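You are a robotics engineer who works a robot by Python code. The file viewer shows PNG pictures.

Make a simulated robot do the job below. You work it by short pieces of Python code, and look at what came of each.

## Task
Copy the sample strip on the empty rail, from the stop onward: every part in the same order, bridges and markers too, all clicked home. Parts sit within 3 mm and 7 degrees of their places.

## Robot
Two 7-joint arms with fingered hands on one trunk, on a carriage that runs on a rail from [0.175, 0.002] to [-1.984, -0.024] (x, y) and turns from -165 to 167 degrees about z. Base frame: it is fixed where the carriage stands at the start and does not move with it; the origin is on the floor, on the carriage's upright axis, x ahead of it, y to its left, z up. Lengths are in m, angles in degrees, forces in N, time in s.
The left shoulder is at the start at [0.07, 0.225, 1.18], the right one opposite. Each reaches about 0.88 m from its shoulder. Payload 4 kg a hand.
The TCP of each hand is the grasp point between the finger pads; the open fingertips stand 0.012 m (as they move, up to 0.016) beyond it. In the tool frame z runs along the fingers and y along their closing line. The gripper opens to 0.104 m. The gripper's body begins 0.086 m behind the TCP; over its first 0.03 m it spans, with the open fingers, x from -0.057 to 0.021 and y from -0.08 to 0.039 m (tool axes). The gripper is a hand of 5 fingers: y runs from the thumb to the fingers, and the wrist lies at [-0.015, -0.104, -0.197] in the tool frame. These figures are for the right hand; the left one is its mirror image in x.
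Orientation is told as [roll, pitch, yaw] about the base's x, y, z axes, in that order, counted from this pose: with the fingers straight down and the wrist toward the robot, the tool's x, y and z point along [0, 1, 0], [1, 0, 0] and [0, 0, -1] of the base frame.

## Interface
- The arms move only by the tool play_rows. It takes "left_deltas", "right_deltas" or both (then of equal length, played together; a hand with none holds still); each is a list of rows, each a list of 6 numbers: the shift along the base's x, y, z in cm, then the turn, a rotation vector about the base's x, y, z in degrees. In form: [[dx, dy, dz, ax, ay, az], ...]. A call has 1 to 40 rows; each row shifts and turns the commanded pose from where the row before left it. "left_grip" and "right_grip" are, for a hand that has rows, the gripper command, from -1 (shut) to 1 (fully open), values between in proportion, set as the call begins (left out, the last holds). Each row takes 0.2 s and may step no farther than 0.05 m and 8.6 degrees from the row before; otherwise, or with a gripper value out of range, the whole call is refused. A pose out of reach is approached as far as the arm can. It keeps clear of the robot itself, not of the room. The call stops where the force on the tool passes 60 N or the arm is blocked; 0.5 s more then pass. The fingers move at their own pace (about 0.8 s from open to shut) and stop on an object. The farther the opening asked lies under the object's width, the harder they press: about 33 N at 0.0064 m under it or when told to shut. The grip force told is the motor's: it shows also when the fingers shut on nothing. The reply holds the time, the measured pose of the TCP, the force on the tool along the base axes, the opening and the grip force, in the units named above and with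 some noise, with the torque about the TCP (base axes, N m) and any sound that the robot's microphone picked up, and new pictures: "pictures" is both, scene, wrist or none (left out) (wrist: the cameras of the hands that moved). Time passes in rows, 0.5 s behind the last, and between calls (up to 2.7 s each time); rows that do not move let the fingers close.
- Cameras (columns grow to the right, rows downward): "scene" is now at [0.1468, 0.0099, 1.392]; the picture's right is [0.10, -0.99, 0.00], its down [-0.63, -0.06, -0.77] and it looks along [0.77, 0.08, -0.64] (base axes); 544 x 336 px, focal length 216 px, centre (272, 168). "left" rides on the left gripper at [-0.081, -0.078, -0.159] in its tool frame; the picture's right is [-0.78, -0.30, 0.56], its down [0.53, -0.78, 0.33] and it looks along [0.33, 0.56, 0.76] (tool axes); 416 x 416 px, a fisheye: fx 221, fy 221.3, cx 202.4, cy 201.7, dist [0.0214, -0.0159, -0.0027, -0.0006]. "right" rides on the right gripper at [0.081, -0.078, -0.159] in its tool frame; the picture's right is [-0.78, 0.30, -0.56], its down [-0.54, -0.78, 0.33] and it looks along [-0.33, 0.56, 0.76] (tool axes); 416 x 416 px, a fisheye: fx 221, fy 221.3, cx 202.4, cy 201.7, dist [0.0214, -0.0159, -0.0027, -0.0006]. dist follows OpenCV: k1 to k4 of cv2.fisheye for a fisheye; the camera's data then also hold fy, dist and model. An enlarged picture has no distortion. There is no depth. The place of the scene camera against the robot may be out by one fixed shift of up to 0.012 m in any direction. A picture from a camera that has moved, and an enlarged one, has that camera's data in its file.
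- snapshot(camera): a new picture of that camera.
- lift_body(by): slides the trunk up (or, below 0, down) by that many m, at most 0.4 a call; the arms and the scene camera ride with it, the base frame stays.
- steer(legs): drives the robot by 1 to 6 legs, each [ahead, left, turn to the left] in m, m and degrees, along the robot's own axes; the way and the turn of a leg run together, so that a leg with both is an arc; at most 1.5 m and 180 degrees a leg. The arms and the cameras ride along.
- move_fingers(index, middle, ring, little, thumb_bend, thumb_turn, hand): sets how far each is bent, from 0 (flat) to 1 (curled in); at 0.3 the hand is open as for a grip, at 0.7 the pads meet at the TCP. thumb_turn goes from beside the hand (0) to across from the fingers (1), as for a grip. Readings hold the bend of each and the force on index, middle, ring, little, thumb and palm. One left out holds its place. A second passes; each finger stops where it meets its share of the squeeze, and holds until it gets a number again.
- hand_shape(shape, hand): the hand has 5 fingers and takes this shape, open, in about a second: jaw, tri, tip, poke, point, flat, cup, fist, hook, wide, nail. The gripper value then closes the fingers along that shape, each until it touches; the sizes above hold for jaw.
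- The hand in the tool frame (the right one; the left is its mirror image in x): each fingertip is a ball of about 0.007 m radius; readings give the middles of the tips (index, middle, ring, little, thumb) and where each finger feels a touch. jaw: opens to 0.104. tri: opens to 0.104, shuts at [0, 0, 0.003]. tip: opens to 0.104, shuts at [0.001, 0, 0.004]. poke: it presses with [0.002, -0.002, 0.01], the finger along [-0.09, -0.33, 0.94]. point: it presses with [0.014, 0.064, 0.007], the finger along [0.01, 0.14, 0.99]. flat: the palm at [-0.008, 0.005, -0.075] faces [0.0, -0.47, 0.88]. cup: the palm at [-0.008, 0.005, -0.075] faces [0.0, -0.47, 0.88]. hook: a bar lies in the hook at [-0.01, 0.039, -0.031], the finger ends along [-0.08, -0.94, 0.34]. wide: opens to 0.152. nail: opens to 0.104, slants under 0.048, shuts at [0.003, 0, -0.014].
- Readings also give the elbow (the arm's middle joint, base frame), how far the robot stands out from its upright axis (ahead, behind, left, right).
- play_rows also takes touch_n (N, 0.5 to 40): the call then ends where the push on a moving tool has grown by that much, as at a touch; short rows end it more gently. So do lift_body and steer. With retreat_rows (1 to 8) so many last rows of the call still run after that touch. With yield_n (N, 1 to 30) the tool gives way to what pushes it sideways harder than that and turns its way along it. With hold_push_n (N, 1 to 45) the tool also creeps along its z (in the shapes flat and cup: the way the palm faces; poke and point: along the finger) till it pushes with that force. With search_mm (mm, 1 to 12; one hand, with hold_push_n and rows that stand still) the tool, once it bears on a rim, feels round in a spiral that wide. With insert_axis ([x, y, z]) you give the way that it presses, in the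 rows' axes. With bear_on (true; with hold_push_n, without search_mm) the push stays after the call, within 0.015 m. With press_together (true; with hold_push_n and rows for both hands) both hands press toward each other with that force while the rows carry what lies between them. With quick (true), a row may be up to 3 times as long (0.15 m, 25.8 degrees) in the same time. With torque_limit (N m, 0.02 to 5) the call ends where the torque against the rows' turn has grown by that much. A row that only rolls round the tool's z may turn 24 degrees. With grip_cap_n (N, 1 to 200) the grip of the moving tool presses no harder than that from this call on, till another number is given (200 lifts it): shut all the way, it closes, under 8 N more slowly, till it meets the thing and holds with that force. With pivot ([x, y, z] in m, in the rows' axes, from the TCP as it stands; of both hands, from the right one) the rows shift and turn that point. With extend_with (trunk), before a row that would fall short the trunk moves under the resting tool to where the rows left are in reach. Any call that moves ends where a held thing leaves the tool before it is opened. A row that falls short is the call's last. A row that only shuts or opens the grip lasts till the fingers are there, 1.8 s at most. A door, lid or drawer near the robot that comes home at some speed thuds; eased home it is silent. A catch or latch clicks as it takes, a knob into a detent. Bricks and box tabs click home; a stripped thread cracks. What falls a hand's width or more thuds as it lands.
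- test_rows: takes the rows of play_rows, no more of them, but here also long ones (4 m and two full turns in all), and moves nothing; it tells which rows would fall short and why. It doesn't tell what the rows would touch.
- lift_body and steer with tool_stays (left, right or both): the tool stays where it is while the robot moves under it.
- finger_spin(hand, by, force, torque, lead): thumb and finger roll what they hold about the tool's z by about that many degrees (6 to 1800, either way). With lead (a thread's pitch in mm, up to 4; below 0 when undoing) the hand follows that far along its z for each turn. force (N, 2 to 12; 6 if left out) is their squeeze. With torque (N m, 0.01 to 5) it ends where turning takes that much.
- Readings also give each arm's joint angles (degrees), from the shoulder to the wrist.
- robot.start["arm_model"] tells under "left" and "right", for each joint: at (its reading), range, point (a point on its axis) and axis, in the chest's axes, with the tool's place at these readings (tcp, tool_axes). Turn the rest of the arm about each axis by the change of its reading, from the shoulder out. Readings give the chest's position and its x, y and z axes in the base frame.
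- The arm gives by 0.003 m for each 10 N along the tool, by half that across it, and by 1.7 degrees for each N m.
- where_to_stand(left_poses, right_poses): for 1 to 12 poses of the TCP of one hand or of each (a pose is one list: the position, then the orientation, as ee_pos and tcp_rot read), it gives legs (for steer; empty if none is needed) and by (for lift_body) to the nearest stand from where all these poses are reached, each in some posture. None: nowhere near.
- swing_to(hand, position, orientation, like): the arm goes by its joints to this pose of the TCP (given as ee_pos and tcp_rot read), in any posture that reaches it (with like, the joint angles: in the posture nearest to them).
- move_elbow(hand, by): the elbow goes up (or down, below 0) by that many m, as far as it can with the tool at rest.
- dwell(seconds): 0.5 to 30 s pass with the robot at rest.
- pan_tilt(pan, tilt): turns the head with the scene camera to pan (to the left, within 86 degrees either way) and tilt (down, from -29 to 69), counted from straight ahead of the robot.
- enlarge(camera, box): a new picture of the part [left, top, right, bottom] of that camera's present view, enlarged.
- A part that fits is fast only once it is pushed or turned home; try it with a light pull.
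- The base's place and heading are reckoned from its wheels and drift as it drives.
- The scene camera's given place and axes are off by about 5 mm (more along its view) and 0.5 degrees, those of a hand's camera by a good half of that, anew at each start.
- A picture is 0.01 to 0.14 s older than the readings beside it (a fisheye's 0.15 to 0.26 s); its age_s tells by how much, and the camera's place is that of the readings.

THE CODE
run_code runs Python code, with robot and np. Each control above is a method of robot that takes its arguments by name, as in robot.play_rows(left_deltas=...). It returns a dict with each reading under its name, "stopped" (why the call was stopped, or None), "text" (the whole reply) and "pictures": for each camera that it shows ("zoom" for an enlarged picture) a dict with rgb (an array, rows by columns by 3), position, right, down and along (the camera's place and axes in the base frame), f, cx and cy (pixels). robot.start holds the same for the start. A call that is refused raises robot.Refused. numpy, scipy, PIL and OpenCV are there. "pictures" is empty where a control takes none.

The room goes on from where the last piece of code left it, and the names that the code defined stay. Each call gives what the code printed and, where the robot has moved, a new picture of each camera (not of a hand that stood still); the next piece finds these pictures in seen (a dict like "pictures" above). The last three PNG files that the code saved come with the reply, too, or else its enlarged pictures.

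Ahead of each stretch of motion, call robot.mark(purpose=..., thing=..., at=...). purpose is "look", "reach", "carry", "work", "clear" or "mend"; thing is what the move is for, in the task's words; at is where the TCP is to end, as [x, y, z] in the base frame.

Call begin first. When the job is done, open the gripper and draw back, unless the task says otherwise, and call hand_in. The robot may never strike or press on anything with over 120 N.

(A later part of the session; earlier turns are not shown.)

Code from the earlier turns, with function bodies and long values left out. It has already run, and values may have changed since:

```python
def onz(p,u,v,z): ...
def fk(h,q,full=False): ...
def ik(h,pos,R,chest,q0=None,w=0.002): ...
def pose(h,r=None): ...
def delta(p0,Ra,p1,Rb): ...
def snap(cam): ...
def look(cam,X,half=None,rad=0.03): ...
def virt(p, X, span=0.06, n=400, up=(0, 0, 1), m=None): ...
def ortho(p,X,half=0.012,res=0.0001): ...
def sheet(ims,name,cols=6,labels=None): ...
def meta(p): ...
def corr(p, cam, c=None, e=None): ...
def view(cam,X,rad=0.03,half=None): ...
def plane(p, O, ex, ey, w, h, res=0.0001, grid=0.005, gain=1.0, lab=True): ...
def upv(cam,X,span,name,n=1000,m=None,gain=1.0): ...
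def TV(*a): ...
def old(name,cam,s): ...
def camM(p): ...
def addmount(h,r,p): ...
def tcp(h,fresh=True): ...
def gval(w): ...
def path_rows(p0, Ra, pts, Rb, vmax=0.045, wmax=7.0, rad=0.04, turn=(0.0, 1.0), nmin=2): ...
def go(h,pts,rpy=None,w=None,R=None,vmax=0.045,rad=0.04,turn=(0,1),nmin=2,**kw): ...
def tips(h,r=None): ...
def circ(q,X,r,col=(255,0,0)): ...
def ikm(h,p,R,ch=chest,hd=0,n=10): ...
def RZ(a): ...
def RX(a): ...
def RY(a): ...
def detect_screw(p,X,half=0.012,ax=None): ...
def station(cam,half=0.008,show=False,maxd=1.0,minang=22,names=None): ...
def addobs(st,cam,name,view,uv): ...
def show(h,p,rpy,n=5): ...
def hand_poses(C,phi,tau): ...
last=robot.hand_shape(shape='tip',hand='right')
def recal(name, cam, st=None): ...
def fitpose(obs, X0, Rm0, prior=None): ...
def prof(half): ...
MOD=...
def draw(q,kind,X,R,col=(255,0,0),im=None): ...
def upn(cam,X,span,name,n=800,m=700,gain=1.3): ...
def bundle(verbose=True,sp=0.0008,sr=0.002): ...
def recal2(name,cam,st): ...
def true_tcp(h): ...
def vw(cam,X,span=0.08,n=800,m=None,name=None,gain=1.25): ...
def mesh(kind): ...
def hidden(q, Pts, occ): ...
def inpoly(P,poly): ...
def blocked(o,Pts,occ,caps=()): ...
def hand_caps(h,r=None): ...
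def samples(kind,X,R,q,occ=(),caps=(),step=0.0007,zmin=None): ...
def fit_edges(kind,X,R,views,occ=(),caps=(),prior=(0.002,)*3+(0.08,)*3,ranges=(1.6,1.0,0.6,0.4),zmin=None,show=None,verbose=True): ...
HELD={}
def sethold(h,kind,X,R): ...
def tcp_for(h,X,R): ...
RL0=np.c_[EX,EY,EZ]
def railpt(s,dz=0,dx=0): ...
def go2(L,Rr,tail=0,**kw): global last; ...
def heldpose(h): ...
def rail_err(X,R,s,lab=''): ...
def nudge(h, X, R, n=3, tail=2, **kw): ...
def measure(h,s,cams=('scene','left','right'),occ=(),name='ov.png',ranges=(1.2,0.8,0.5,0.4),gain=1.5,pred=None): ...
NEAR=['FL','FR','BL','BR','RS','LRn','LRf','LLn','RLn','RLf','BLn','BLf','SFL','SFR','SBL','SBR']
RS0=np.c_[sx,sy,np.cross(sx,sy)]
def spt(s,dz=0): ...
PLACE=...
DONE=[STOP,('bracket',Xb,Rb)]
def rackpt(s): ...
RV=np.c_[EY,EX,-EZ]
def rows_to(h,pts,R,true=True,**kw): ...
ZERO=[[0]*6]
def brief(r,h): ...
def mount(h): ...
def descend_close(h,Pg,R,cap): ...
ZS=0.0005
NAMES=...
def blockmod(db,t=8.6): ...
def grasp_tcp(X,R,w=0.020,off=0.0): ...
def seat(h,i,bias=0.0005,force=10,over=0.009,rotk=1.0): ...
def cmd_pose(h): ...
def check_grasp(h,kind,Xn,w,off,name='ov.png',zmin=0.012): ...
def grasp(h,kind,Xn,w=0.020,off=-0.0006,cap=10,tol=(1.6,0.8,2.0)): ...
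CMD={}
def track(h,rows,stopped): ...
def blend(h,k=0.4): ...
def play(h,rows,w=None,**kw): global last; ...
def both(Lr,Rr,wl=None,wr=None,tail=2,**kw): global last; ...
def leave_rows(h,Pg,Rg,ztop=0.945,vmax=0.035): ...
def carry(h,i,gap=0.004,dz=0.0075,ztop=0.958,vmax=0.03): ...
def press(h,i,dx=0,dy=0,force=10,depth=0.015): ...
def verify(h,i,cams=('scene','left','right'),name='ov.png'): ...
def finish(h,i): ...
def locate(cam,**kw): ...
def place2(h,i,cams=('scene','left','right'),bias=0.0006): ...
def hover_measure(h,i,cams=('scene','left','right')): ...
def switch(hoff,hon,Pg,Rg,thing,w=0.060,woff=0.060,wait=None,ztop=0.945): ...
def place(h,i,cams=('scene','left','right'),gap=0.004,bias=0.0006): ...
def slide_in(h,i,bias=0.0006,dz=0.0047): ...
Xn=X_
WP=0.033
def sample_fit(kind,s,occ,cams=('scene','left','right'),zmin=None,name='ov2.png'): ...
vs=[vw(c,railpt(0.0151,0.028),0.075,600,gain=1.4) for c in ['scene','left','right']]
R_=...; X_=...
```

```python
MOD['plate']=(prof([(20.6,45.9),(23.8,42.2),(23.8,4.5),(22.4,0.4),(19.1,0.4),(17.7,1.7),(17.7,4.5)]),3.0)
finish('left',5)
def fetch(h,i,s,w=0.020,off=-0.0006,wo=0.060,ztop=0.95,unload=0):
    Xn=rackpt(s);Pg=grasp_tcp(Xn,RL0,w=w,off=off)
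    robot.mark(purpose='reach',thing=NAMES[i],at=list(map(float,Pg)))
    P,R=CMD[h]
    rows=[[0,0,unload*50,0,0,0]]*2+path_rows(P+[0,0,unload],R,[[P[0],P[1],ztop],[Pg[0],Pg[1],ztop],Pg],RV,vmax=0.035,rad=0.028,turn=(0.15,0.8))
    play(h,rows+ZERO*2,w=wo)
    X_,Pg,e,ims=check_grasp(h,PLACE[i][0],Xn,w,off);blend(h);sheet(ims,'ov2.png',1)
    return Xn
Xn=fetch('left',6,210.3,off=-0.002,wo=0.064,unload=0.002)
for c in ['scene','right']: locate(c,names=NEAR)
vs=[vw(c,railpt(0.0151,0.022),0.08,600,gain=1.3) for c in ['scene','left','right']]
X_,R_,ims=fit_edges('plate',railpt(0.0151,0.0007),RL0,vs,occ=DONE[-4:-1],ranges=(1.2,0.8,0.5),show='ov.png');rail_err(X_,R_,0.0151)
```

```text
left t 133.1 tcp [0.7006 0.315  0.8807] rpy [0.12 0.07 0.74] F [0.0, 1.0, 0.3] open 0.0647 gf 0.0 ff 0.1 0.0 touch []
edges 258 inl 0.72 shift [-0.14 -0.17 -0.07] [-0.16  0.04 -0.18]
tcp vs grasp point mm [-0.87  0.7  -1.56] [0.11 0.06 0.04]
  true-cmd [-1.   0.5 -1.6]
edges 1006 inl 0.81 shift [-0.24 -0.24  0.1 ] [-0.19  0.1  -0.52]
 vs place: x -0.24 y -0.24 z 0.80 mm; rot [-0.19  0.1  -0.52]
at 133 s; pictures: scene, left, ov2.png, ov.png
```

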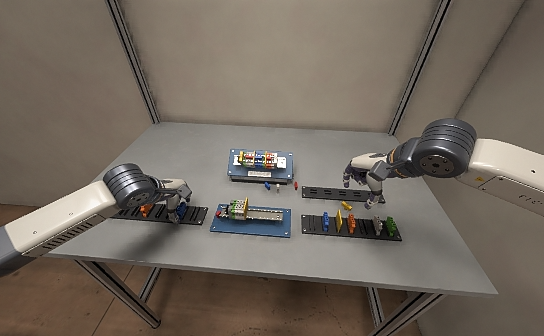

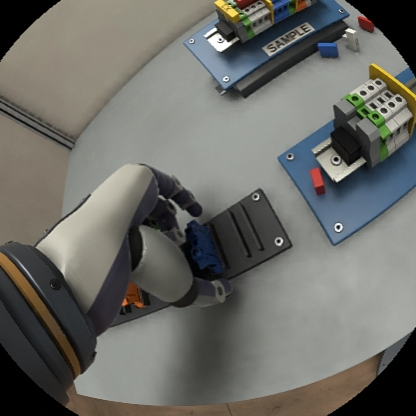

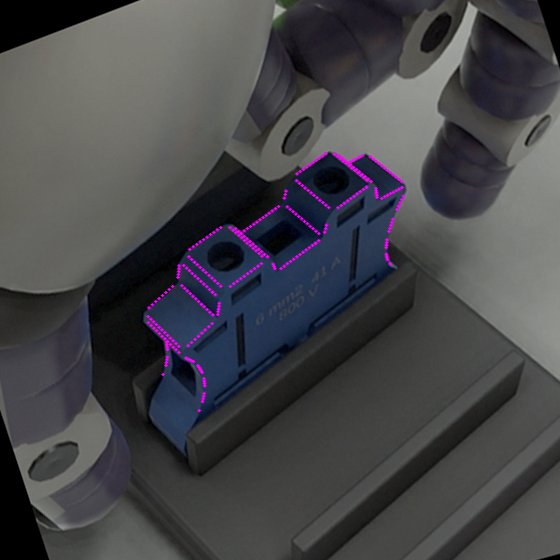

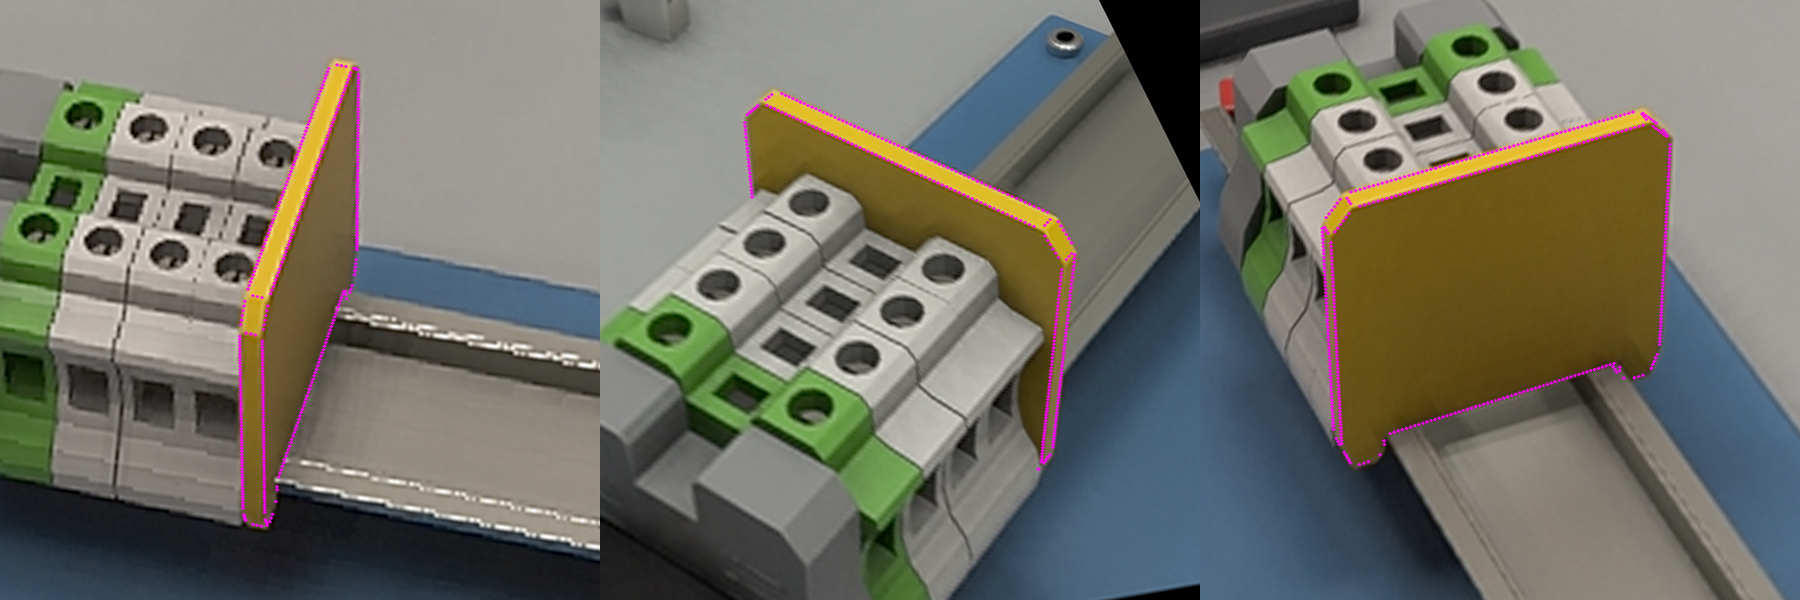

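```python
grasp('left','block',Xn,off=-0.002,tol=(2.5,0.5,2.0))
carry('left',6,gap=0.005,ztop=0.943+HELD['left'][1][2])
d,a=hover_measure('left',6)
```

```text
edges 258 inl 0.78 shift [-0.16 -0.17 -0.07] [-0.15  0.04 -0.19]
tcp vs grasp point mm [-0.86  0.7  -1.56] [0.11 0.06 0.04]
left t 133.8 tcp [0.7018 0.3152 0.8823] rpy [0.13 0.15 0.71] F [0.6, 0.9, 0.5] open 0.0647 gf 0.1 ff 0.0 0.1 touch []
left t 136.1 tcp [0.7018 0.3153 0.8823] rpy [0.13 0.14 0.72] F [0.6, 0.3, -0.1] open 0.0346 gf 9.9 ff 9.6 9.6 touch [[-0.0012, 0.0178, 0.0043], [-0.0004, -0.0233, 0.003]]
edges 164 inl 0.73 shift [-0.3  -0.11 -0.03] [0.76 0.24 0.35]
in hand [ 1.21 -0.45 24.54] [ 0.18  0.64 -0.29]
left t 139.7 tcp [0.7046 0.1073 0.9134] rpy [-0.74 -0.28  0.2 ] F [0.1, 0.6, -0.6] open 0.0344 gf 9.3 ff 10.0 10.0 touch [[0.0006, 0.0183, 0.0032], [0.0004, -0.0229, 0.003]]
pred vs place: x -0.03 y -7.02 z 8.53 mm; rot [-0.08 -0.18 -0.1 ]
edges 543 inl 0.85 shift [-0.1   0.56 -0.23] [-0.95  0.28 -0.42]
in hand [ 1.77 -0.55 24.76] [ 0.45 -0.31  0.13]
  true-cmd [-0.1 -2.   0.5]
fit vs place: x -0.13 y -6.46 z 8.30 mm; rot [-1.03  0.1  -0.51]
at 140 s; pictures: scene, left, ov2.png, ov.png
```

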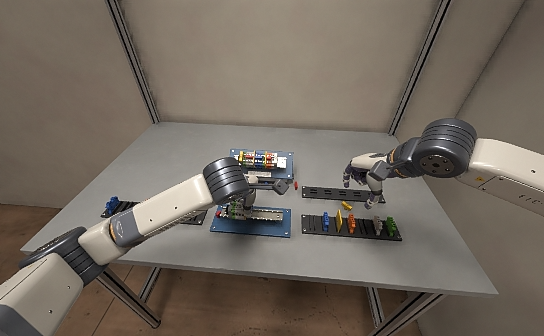

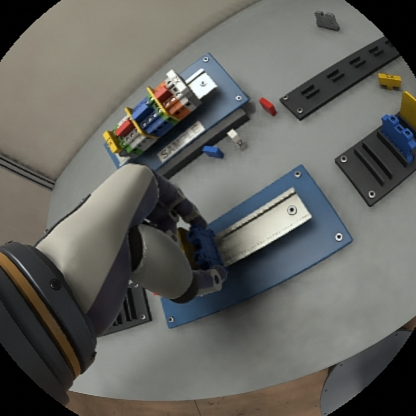

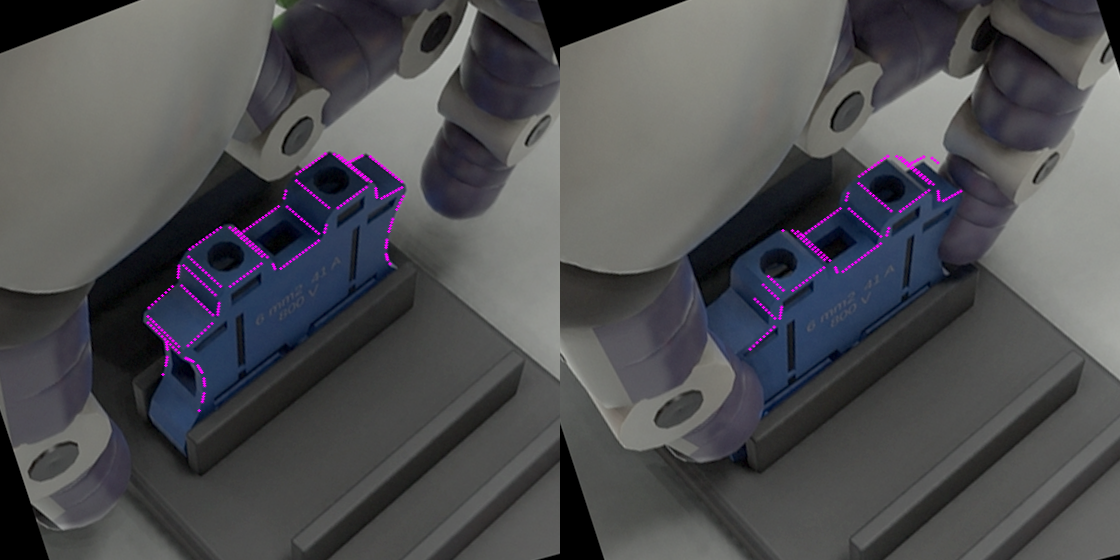

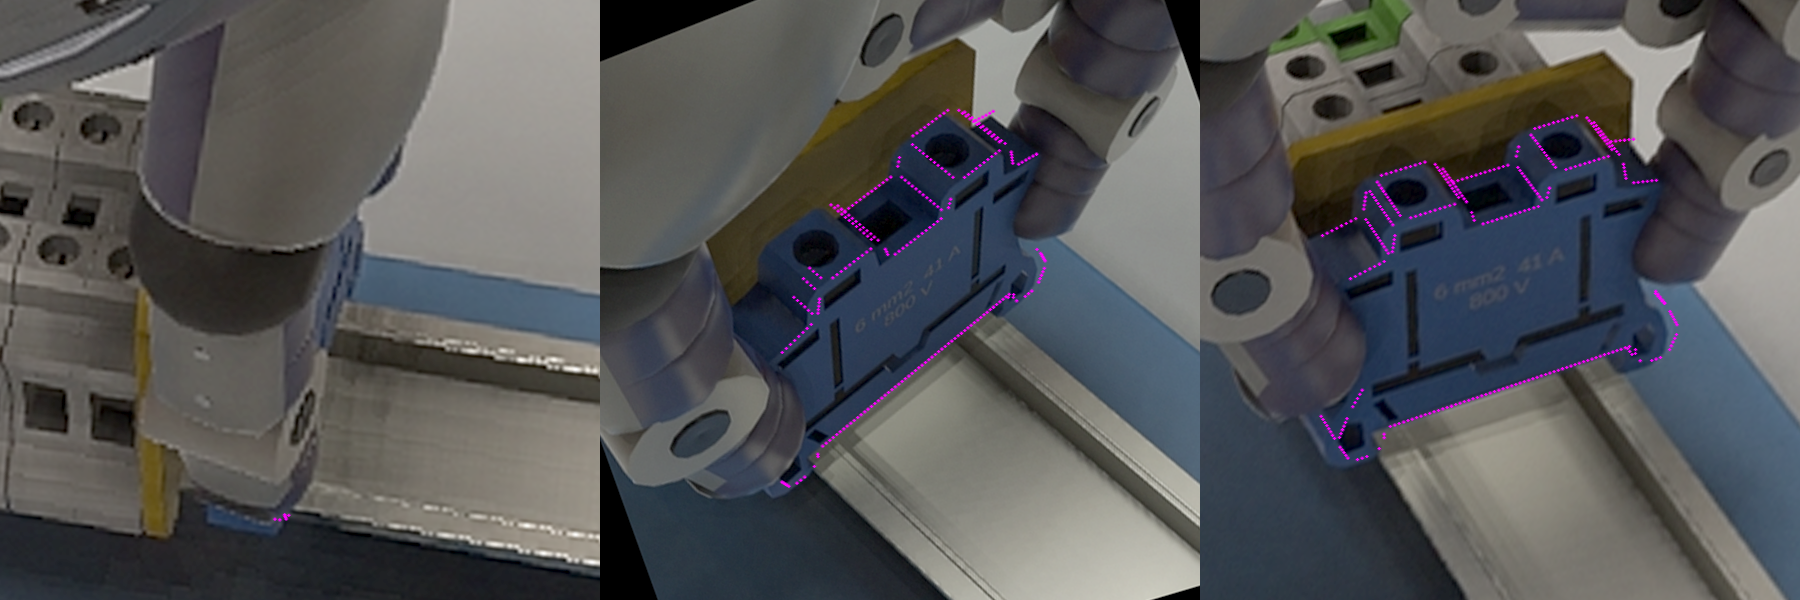

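```python
def from_touch(h):
    t=last.get(h+'_touch');k,p,M=HELD[h]
    if t and t[0] and t[4]:
        p=p.copy();p[1]=(t[0][1]+t[4][1])/2-0.0002;HELD[h]=(k,p,M)
def hover_measure(h,i,cams=('scene','left','right')):
    for c in cams: locate(c,names=NEAR if c!='scene' else None)
    from_touch(h);k,X,R=heldpose(h);rail_err(X,R,PLACE[i][1]/1000,'pred')
    vs=[vw(c,X+[0,0,0.016],0.075,600,gain=1.5) for c in cams]
    X,R,ims=fit_edges(k,X,R,vs,occ=DONE[-2:],caps=hand_caps(h),prior=(0.0006,0.0015,0.0005,0.06,0.02,0.03),ranges=(1.3,1.0,0.6,0.4))
    sheet(ims,'ov.png',3);sethold(h,k,X,R);blend(h)
    return rail_err(X,R,PLACE[i][1]/1000,'fit')
def grasp(h,kind,Xn,w=0.020,off=-0.0006,cap=10,tol=(2.5,0.9,2.2)):
    X,Pg,e,ims=check_grasp(h,kind,Xn,w,off)
    if np.any(np.abs(e)>np.array(tol)):
        d=-RL0@e/10;play(h,[list(map(float,d*0.5))+[0,0,0]]*2)
    play(h,ZERO*2,w=0.0,grip_cap_n=cap)
    locate(h,names=None);sethold(h,kind,X,RL0);from_touch(h);_,X,R=heldpose(h)
    vs=[vw(h,X+[0,0,0.022],0.085,560,gain=1.4)]
    X,R,im2=fit_edges(kind,X,RL0,vs,caps=hand_caps(h),prior=(0.001,0.0005,0.0002,0.02,0.02,0.02),zmin=0.012,ranges=(1.2,0.8,0.5))
    sethold(h,kind,X,R);sheet(ims+im2,'ov2.png',2)
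    return X,R
d,a=hover_measure('left',6)
```

```text
pred vs place: x -2.08 y -6.45 z 8.28 mm; rot [-1.03  0.1  -0.51]
edges 562 inl 0.78 shift [ 0.17 -0.03  0.02] [-0.07  0.45 -0.05]
in hand [ 1.74 -2.33 24.74] [ 0.9  -0.37  0.18]
  true-cmd [-0.  -1.2  0.3]
fit vs place: x -1.90 y -6.48 z 8.30 mm; rot [-1.09  0.55 -0.56]
at 140 s; pictures: ov.png
```

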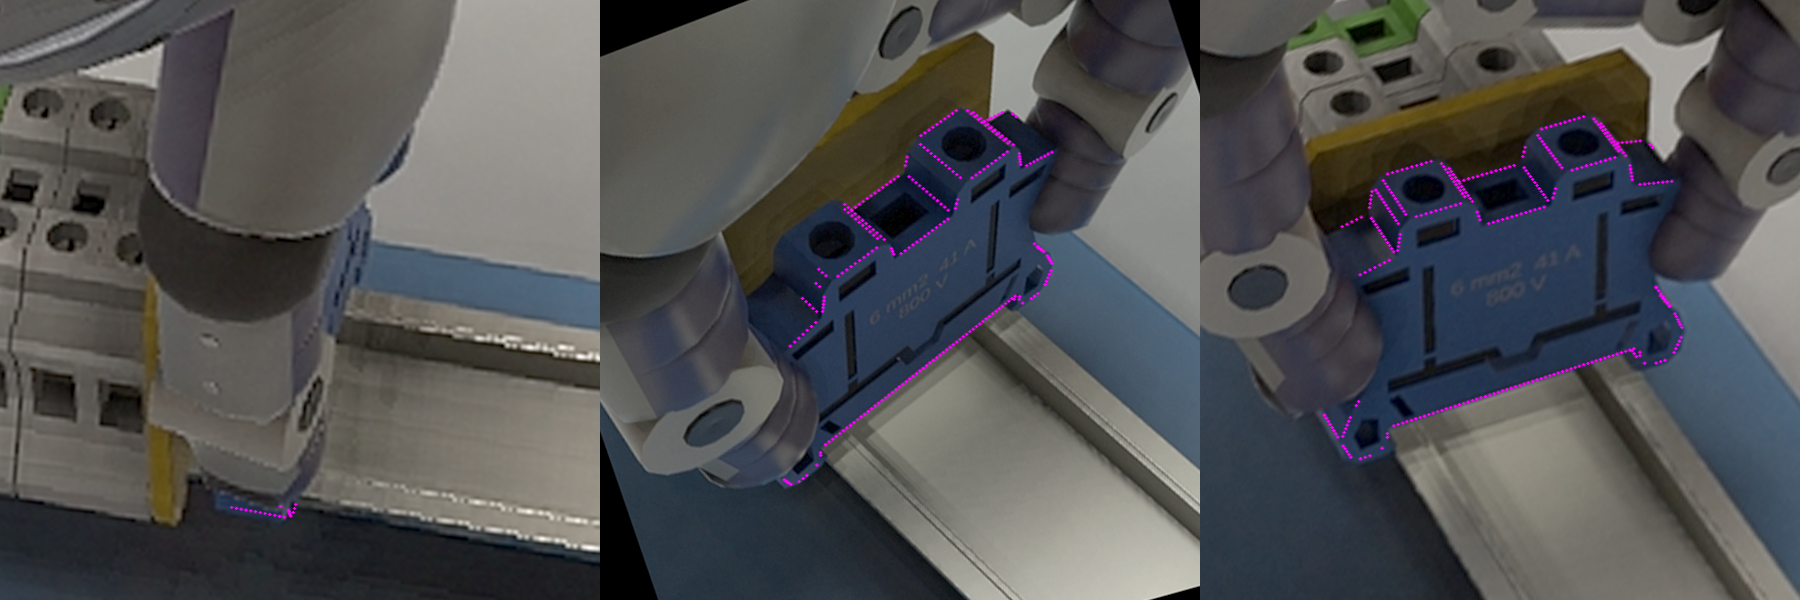

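```python
res=place2('left',6)
```

```text
left t 140.8 tcp [0.7067 0.1141 0.9117] rpy [ 0.31 -0.73  0.36] F [-1.1, -2.0, -0.1] open 0.0347 gf 10.2 ff 9.9 10.3 touch [[-0.0002, 0.0178, 0.003], [0.0, -0.023, 0.0027]]
edges 561 inl 0.83 shift [ 0.03 -0.22 -0.29] [-0.55  0.11  0.05]
fit vs place: x -0.27 y 0.16 z 5.79 mm; rot [-0.58  0.25 -0.53]
 vs place: x -0.27 y 0.16 z 5.79 mm; rot [-0.58  0.25 -0.53]
left t 143.6 tcp [0.7072 0.1133 0.9057] rpy [-0.07 -0.53  0.63] F [-0.4, -3.1, 2.3] open 0.0354 gf 10.2 ff 10.1 10.3 touch [[-0.0002, 0.0168, 0.004], [0.0002, -0.0232, 0.0023]]
   >> heard: snap
   >> stopped in row 12 (left hand): the force on the tool changed by as much as was asked; the commanded pose now lies on the row's lin
edges 553 inl 0.82 shift [ 0.22 -0.19 -0.16] [-0.65  0.21 -0.7 ]
fit vs place: x 0.22 y -0.19 z 0.54 mm; rot [-0.65  0.21 -0.7 ]
snap True seated True
at 144 s; pictures: scene, left, ov.png
```

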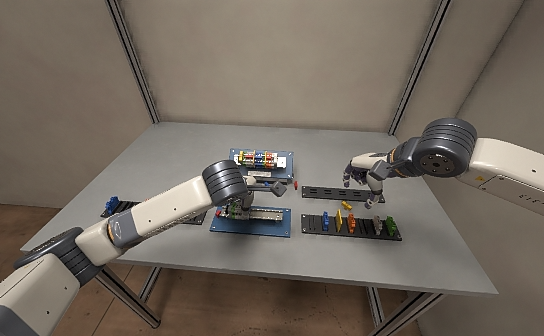

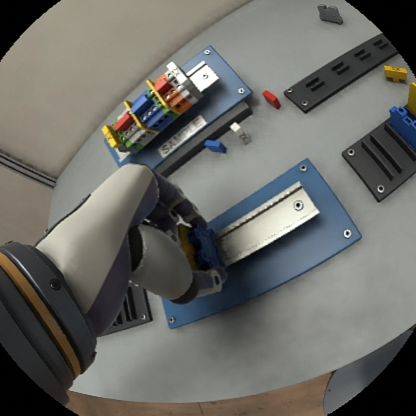

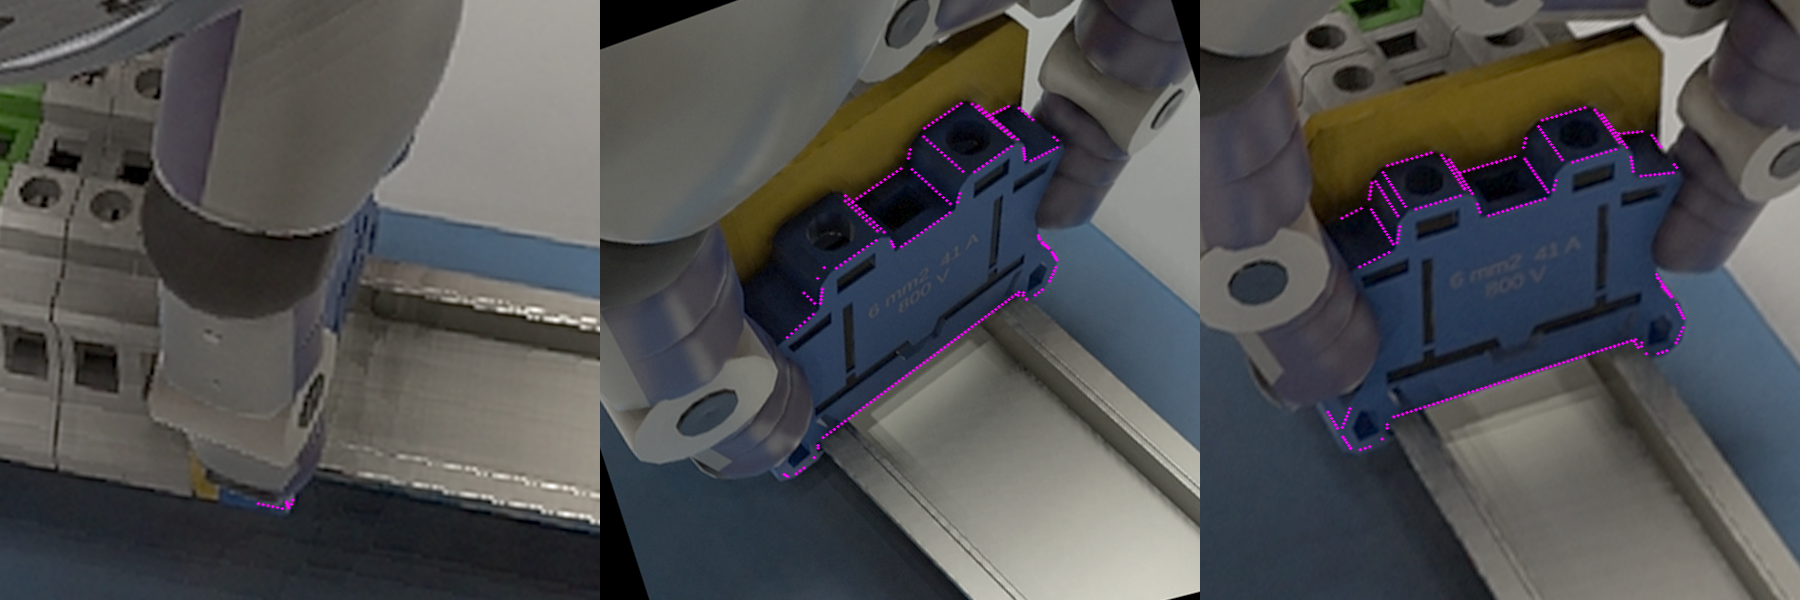

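```python
Xn=fetch('left',7,426.3,wo=0.062)
```

```text
left t 149.0 tcp [0.7011 0.5329 0.8818] rpy [-0.13  0.05  0.65] F [-0.3, 0.2, 0.4] open 0.0626 gf 0.2 ff 0.1 0.0 touch []
left located [] [0. 0. 0.] [0. 0. 0.] res max 0
edges 258 inl 0.85 shift [ 0.54 -0.24  0.03] [-0.02  0.02  0.07]
tcp vs grasp point mm [1.44 0.9  0.32] [-0.13  0.05  0.01]
  true-cmd [2.  0.7 0.4]
at 149 s; pictures: scene, left, ov2.png
```

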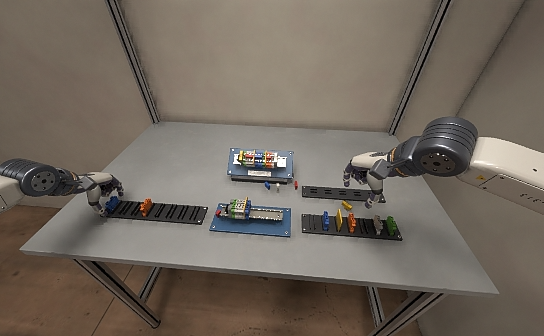

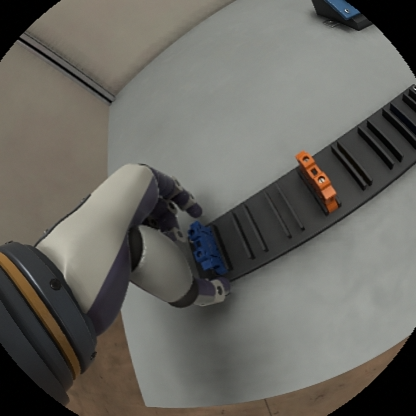

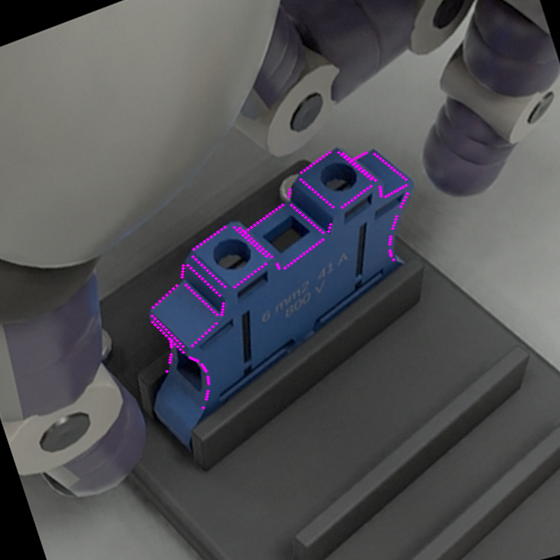

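```python
grasp('left','block',Xn,tol=(2.5,0.7,2.2))
res=place('left',7)
```

```text
left located [] [0. 0. 0.] [0. 0. 0.] res max 0
edges 258 inl 0.80 shift [ 0.55 -0.23  0.03] [-0.01  0.02  0.09]
tcp vs grasp point mm [1.43 0.89 0.32] [-0.13  0.05  0.01]
left t 149.5 tcp [0.7006 0.5323 0.8809] rpy [ 0.04 -0.05  0.66] F [-0.4, -0.1, -0.4] open 0.0626 gf 0.3 ff 0.0 0.1 touch []
left t 151.6 tcp [0.7006 0.5324 0.8808] rpy [ 0.02 -0.03  0.68] F [-0.1, 1.2, -0.9] open 0.0343 gf 10.3 ff 9.4 9.5 touch [[0.0004, 0.0195, 0.0049], [0.0002, -0.0223, 0.0028]]
left located [] [0. 0. 0.] [0. 0. 0.] res max 0
in hand [ 0.25 -0.92 23.04] [ 0.03 -0.02  0.04]
edges 166 inl 0.85 shift [ 0.27 -0.18 -0.  ] [-0.17 -0.27 -0.2 ]
in hand [ 0.07 -1.33 23.04] [-0.24 -0.19  0.24]
left t 156.6 tcp [0.7063 0.1048 0.9117] rpy [0.06 0.35 0.71] F [-0.6, 0.1, 0.0] open 0.034 gf 10.4 ff 9.5 9.4 touch [[0.0005, 0.0188, 0.0041], [-0.0006, -0.022, 0.0031]]
pred vs place: x -0.53 y -3.26 z 8.28 mm; rot [-0.12  0.14 -0.17]
edges 577 inl 0.81 shift [ 0.29 -0.25 -0.21] [-0.3   1.1   0.02]
in hand [-0.18 -1.51 23.25] [ 0.86 -0.49  0.23]
  true-cmd [-0.   0.8  0.3]
fit vs place: x -0.24 y -3.51 z 8.07 mm; rot [-0.42  1.24 -0.15]
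left t 157.7 tcp [0.7063 0.1065 0.9077] rpy [ 0.61 -0.61  0.63] F [-0.4, -1.0, 0.4] open 0.034 gf 10.3 ff 9.5 9.5 touch [[0.0, 0.0192, 0.0043], [0.0008, -0.0224, 0.0033]]
edges 561 inl 0.80 shift [ 0.11 -0.1  -0.26] [-0.76  0.13 -0.05]
fit vs place: x 0.50 y -0.15 z 5.09 mm; rot [-0.64  0.34 -0.23]
 vs place: x 0.50 y -0.15 z 5.09 mm; rot [-0.64  0.34 -0.23]
left t 160.2 tcp [0.7067 0.1068 0.9042] rpy [ 0.64 -0.69  0.64] F [0.4, -2.1, 1.2] open 0.0344 gf 10.7 ff 10.1 9.7 touch [[0.0002, 0.0174, 0.0036], [0.014, 0.0229, -0.0239], [-0.0006, -0.0223, 0.0026]]
   >> heard: snap
   >> stopped in row 10 (left hand): the force on the tool changed by as much as was asked; the commanded pose now lies on the row's lin
edges 598 inl 0.79 shift [ 0.07 -0.31  0.11] [-0.54  0.29 -0.7 ]
fit vs place: x 0.07 y -0.31 z 0.81 mm; rot [-0.54  0.29 -0.7 ]
snap True seated True
at 160 s; pictures: scene, left, ov2.png, ov.png
```

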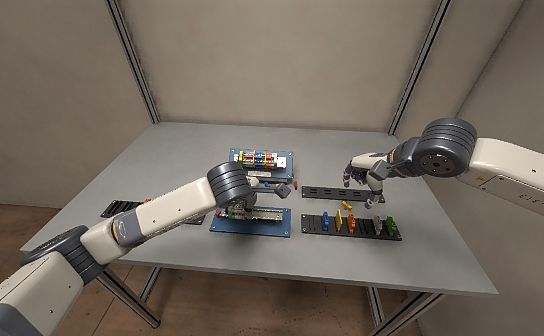

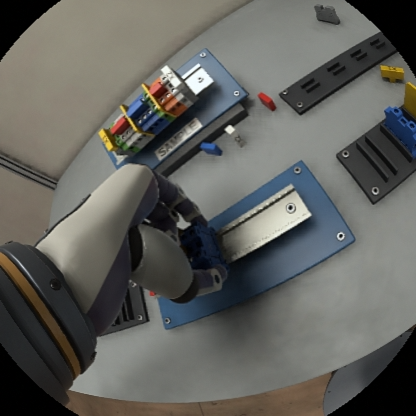

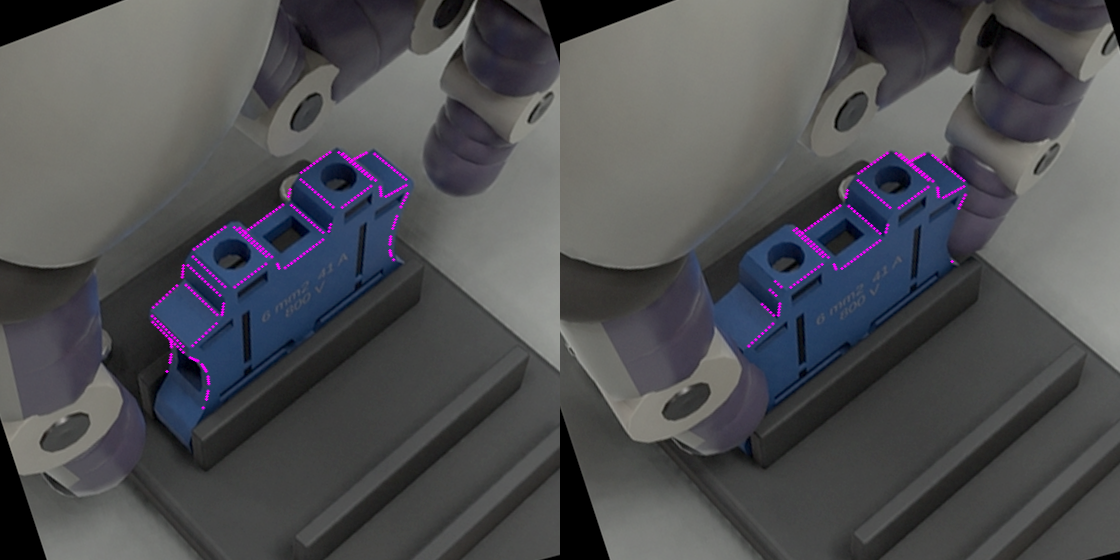

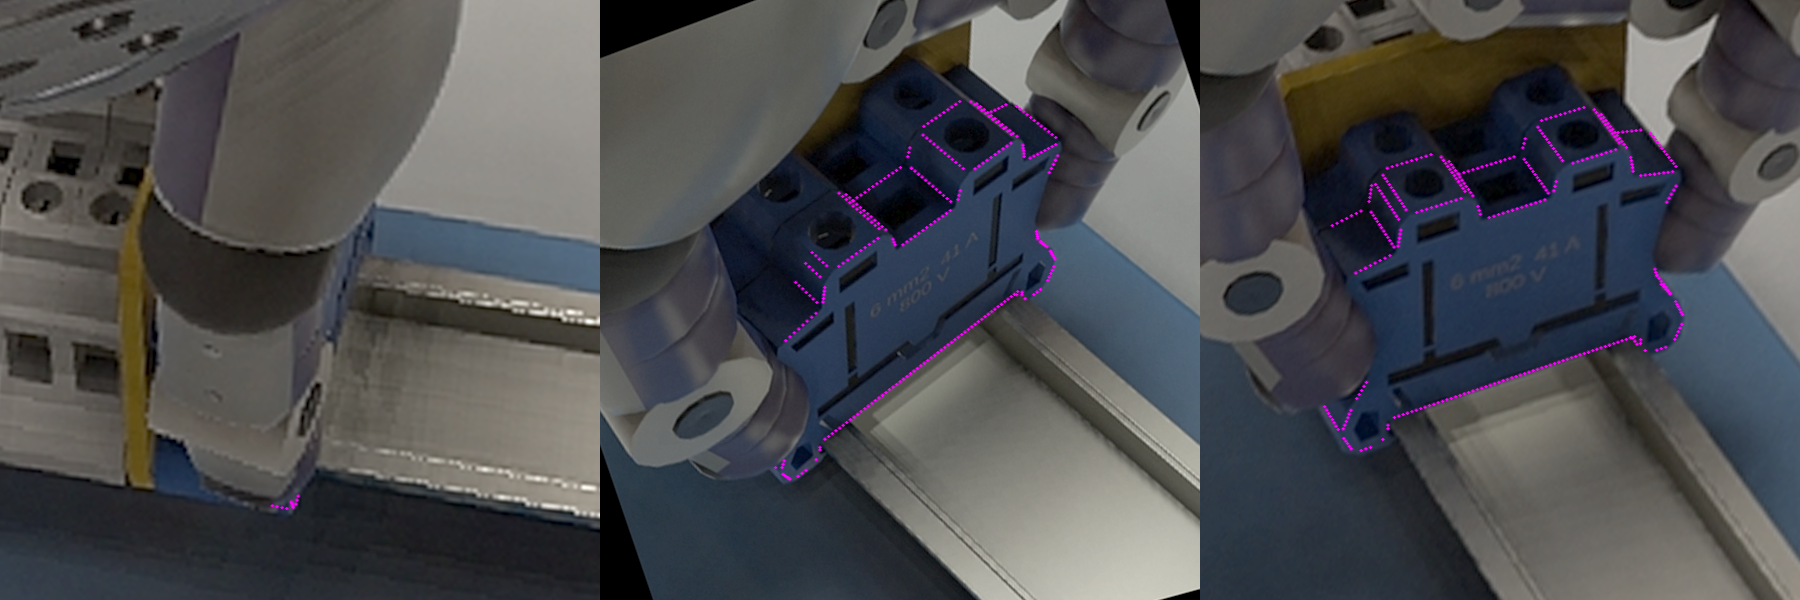

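```python
print(last['left_finger forces'])
Xn=rackpt(-213.5);Pg=grasp_tcp(Xn,RL0,off=-0.0006)
switch('left','right',Pg,RV,NAMES[8],woff=0.056,ztop=0.95)
X_,Pg,e,ims=check_grasp('right','block',Xn,0.020,-0.0006);blend('right');locate('left');blend('left');locate('scene')
sheet(ims+[vw(c,railpt(0.025,0.02),0.12,700,560)['rgb'] for c in ['scene','left']],'ov.png',2)
```

```text
[10.1, 0.9, 0.1, 0.0, 9.7, 0.0]
16 rows
left t 164.3 tcp [0.7017 0.4123 0.999 ] rpy [ -0.05   0.17 -29.82] F [0.2, 0.5, 0.5] open 0.0566 gf 0.1 ff 0.0 0.0 touch []
right t 164.3 tcp [ 0.7078 -0.1071  0.8815] rpy [0.09 0.2  0.44] F [1.1, 0.5, -0.1] open 0.0605 gf 0.0 ff 0.1 0.0 touch []
edges 252 inl 0.82 shift [-0.19  0.15  0.01] [0.12 0.01 0.17]
tcp vs grasp point mm [ 1.79 -0.21 -2.21] [ 0.07  0.15 -0.23]
  true-cmd [ 1.6 -0.  -2.2]
  true-cmd [ 1.8  1.9 -1. ]
at 164 s; pictures: scene, right, left, ov.png
```

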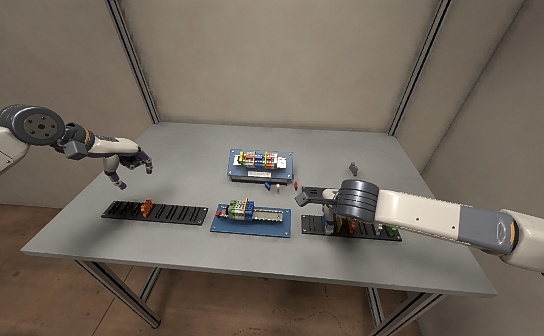

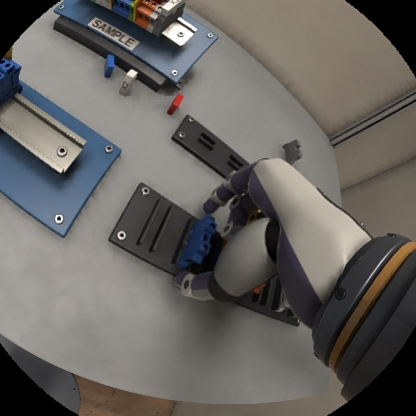

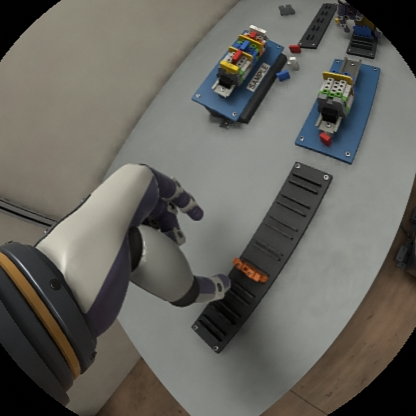

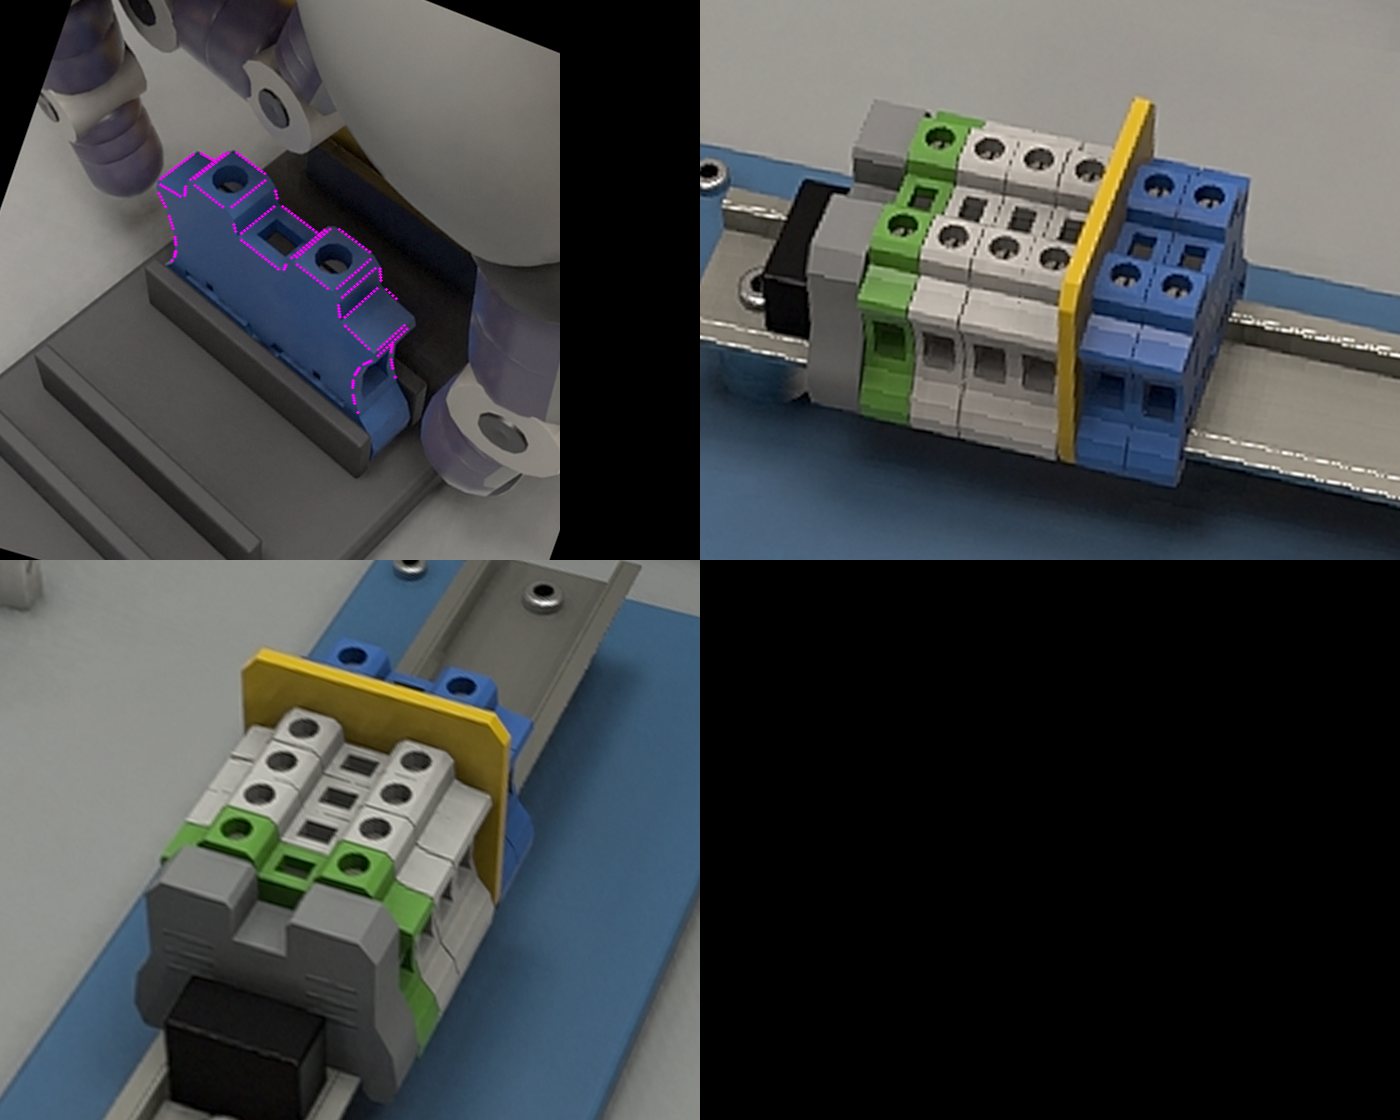

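```python
grasp('right','block',Xn,tol=(2.5,0.9,2.5))
res=place('right',8,gap=0.005)
```

```text
edges 252 inl 0.83 shift [-0.19  0.15  0.01] [0.12 0.01 0.16]
tcp vs grasp point mm [ 1.79 -0.21 -2.21] [ 0.07  0.15 -0.23]
right t 166.4 tcp [ 0.7078 -0.1072  0.8816] rpy [0.09 0.2  0.44] F [-0.6, 0.5, -0.6] open 0.0373 gf 9.9 ff 9.1 9.1 touch [[0.0015, 0.0192, 0.0051], [0.0007, -0.0226, 0.0029]]
in hand [ 0.74 -1.47 21.89] [-0.14 -0.07 -0.2 ]
edges 177 inl 0.83 shift [ 0.38  0.34 -0.  ] [-0.03 -0.19  0.24]
in hand [ 1.09 -1.53 21.89] [-0.34 -0.1  -0.44]
right t 169.6 tcp [0.7062 0.0914 0.9108] rpy [0.04 0.14 0.47] F [0.1, 0.3, 0.1] open 0.0373 gf 9.6 ff 8.9 9.0 touch [[0.0013, 0.0191, 0.0044], [0.0001, -0.0226, 0.0033]]
pred vs place: x -0.22 y -5.60 z 8.19 mm; rot [-0.04 -0.23  0.31]
edges 459 inl 0.79 shift [-0.03  0.75  0.62] [ 0.57  0.39 -0.1 ]
in hand [ 1.84 -1.99 21.27] [ 0.05  0.47 -0.33]
  true-cmd [ 0.1 -0.6  0.2]
fit vs place: x -0.26 y -4.86 z 8.81 mm; rot [0.53 0.16 0.21]
right t 170.6 tcp [0.7072 0.0963 0.9067] rpy [-0.48  0.13 -0.05] F [-0.5, -0.2, 0.2] open 0.037 gf 9.8 ff 8.9 9.0 touch [[0.0008, 0.0195, 0.0039], [-0.0001, -0.0222, 0.0036]]
edges 418 inl 0.82 shift [ 0.26  0.22 -0.34] [ 0.68 -0.28 -0.06]
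fit vs place: x 0.11 y 0.43 z 4.15 mm; rot [ 0.76 -0.16 -0.41]
 vs place: x 0.11 y 0.43 z 4.15 mm; rot [ 0.76 -0.16 -0.41]
right t 173.2 tcp [0.7069 0.0978 0.9025] rpy [-0.25  0.12 -0.11] F [0.2, -1.7, 3.9] open 0.0374 gf 10.4 ff 9.5 9.2 touch [[0.0006, 0.0192, 0.0042], [0.0002, -0.0228, 0.0023]]
   >> heard: snap
   >> stopped in row 10 (right hand): the force on the tool changed by as much as was asked; the commanded pose now lies on the row's li
edges 378 inl 0.79 shift [-0.05 -0.25  0.08] [-0.37  0.47 -0.85]
fit vs place: x -0.05 y -0.25 z 0.78 mm; rot [-0.37  0.47 -0.85]
snap True seated True
at 173 s; pictures: scene, right, ov2.png, ov.png
```

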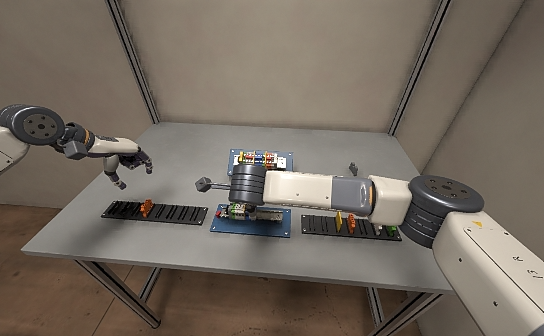

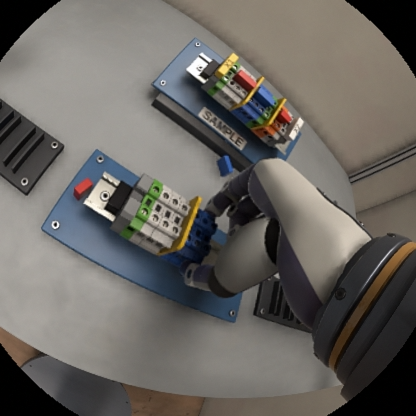

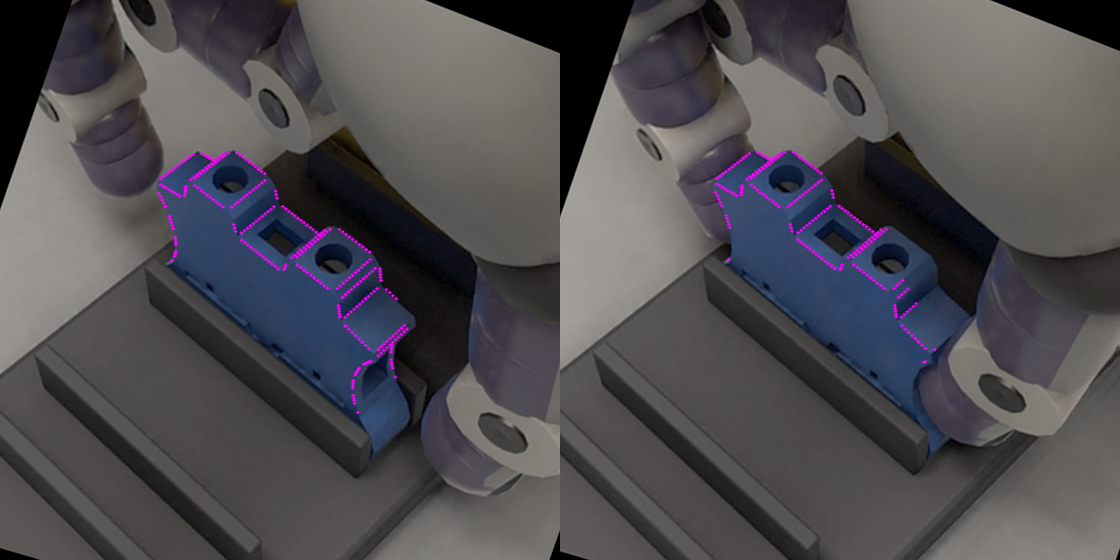

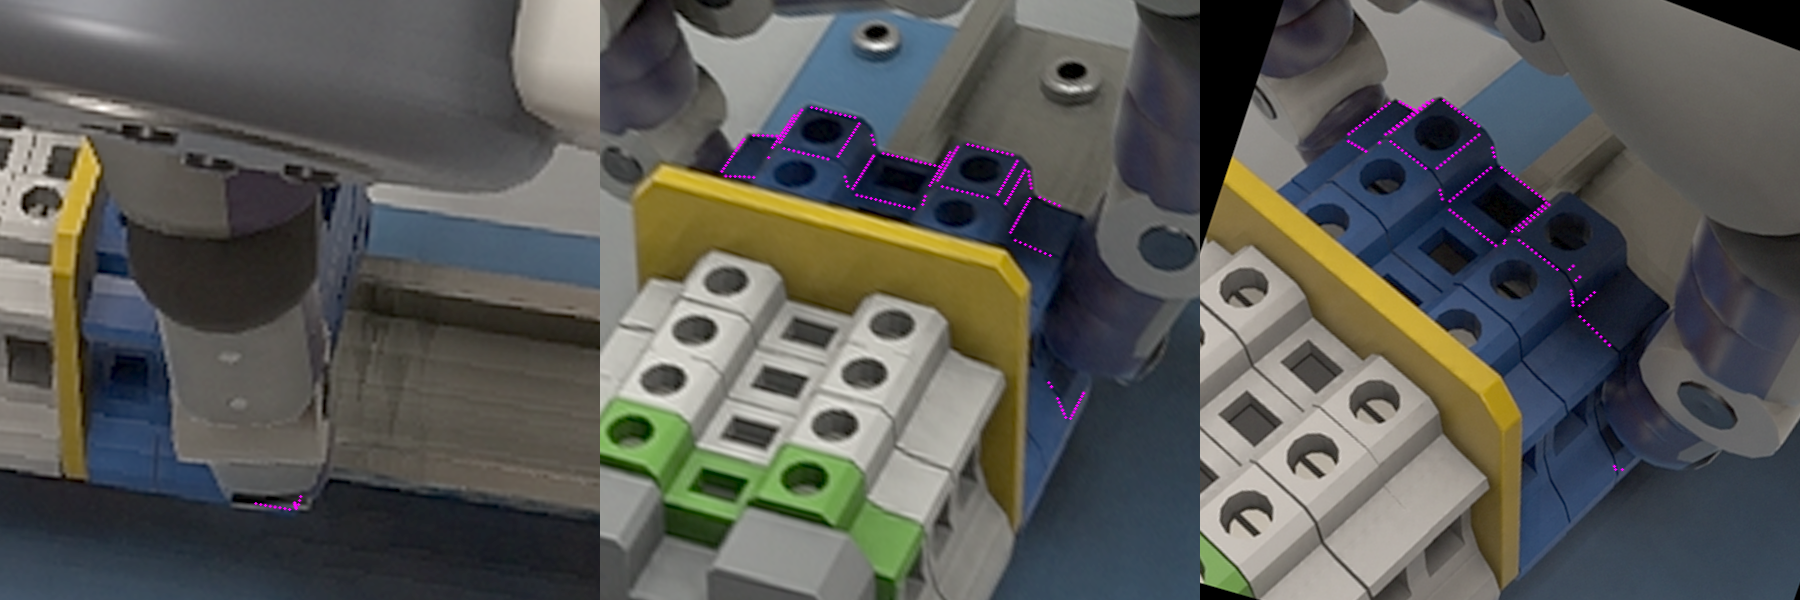

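```python
p=robot.start['pictures']['scene']
for uv in [(401,276),(412,303),(424,333)]: print(onz(p,*uv,0.0))
print([onz(p,*uv,0.85) for uv in [(458,234),(396,117),(73,202)]])
print(last['right_elbow'],last['right_joint angles'],last['stands out'])
q,e_=ik('right',np.array([0.708,-0.287,0.882]),RV,np.array(last['chest position']),last['right_joint angles']);print(np.round(q),fk('right',q,True)[2][3]+last['chest position'])
```

```text
[ 0.8425 -0.7349  0.    ]
[ 0.6907 -0.7439  0.    ]
[ 0.5498 -0.7511 -0.    ]
[array([ 0.5572, -0.4847,  0.85  ]), array([ 1.3046, -0.5559,  0.85  ]), array([0.5564, 0.712 , 0.85  ])]
[0.5704, -0.2332, 1.105] [77.2, 5.0, -89.9, 92.8, -139.7, 88.5, -91.9] [0.586, 2.374, 0.62, 0.292]
[  76.   67.  -91.  115. -134.   57. -119.] [ 0.3837 -0.5273  1.1437]
at 173 s; pictures: none, as the robot has not moved
```

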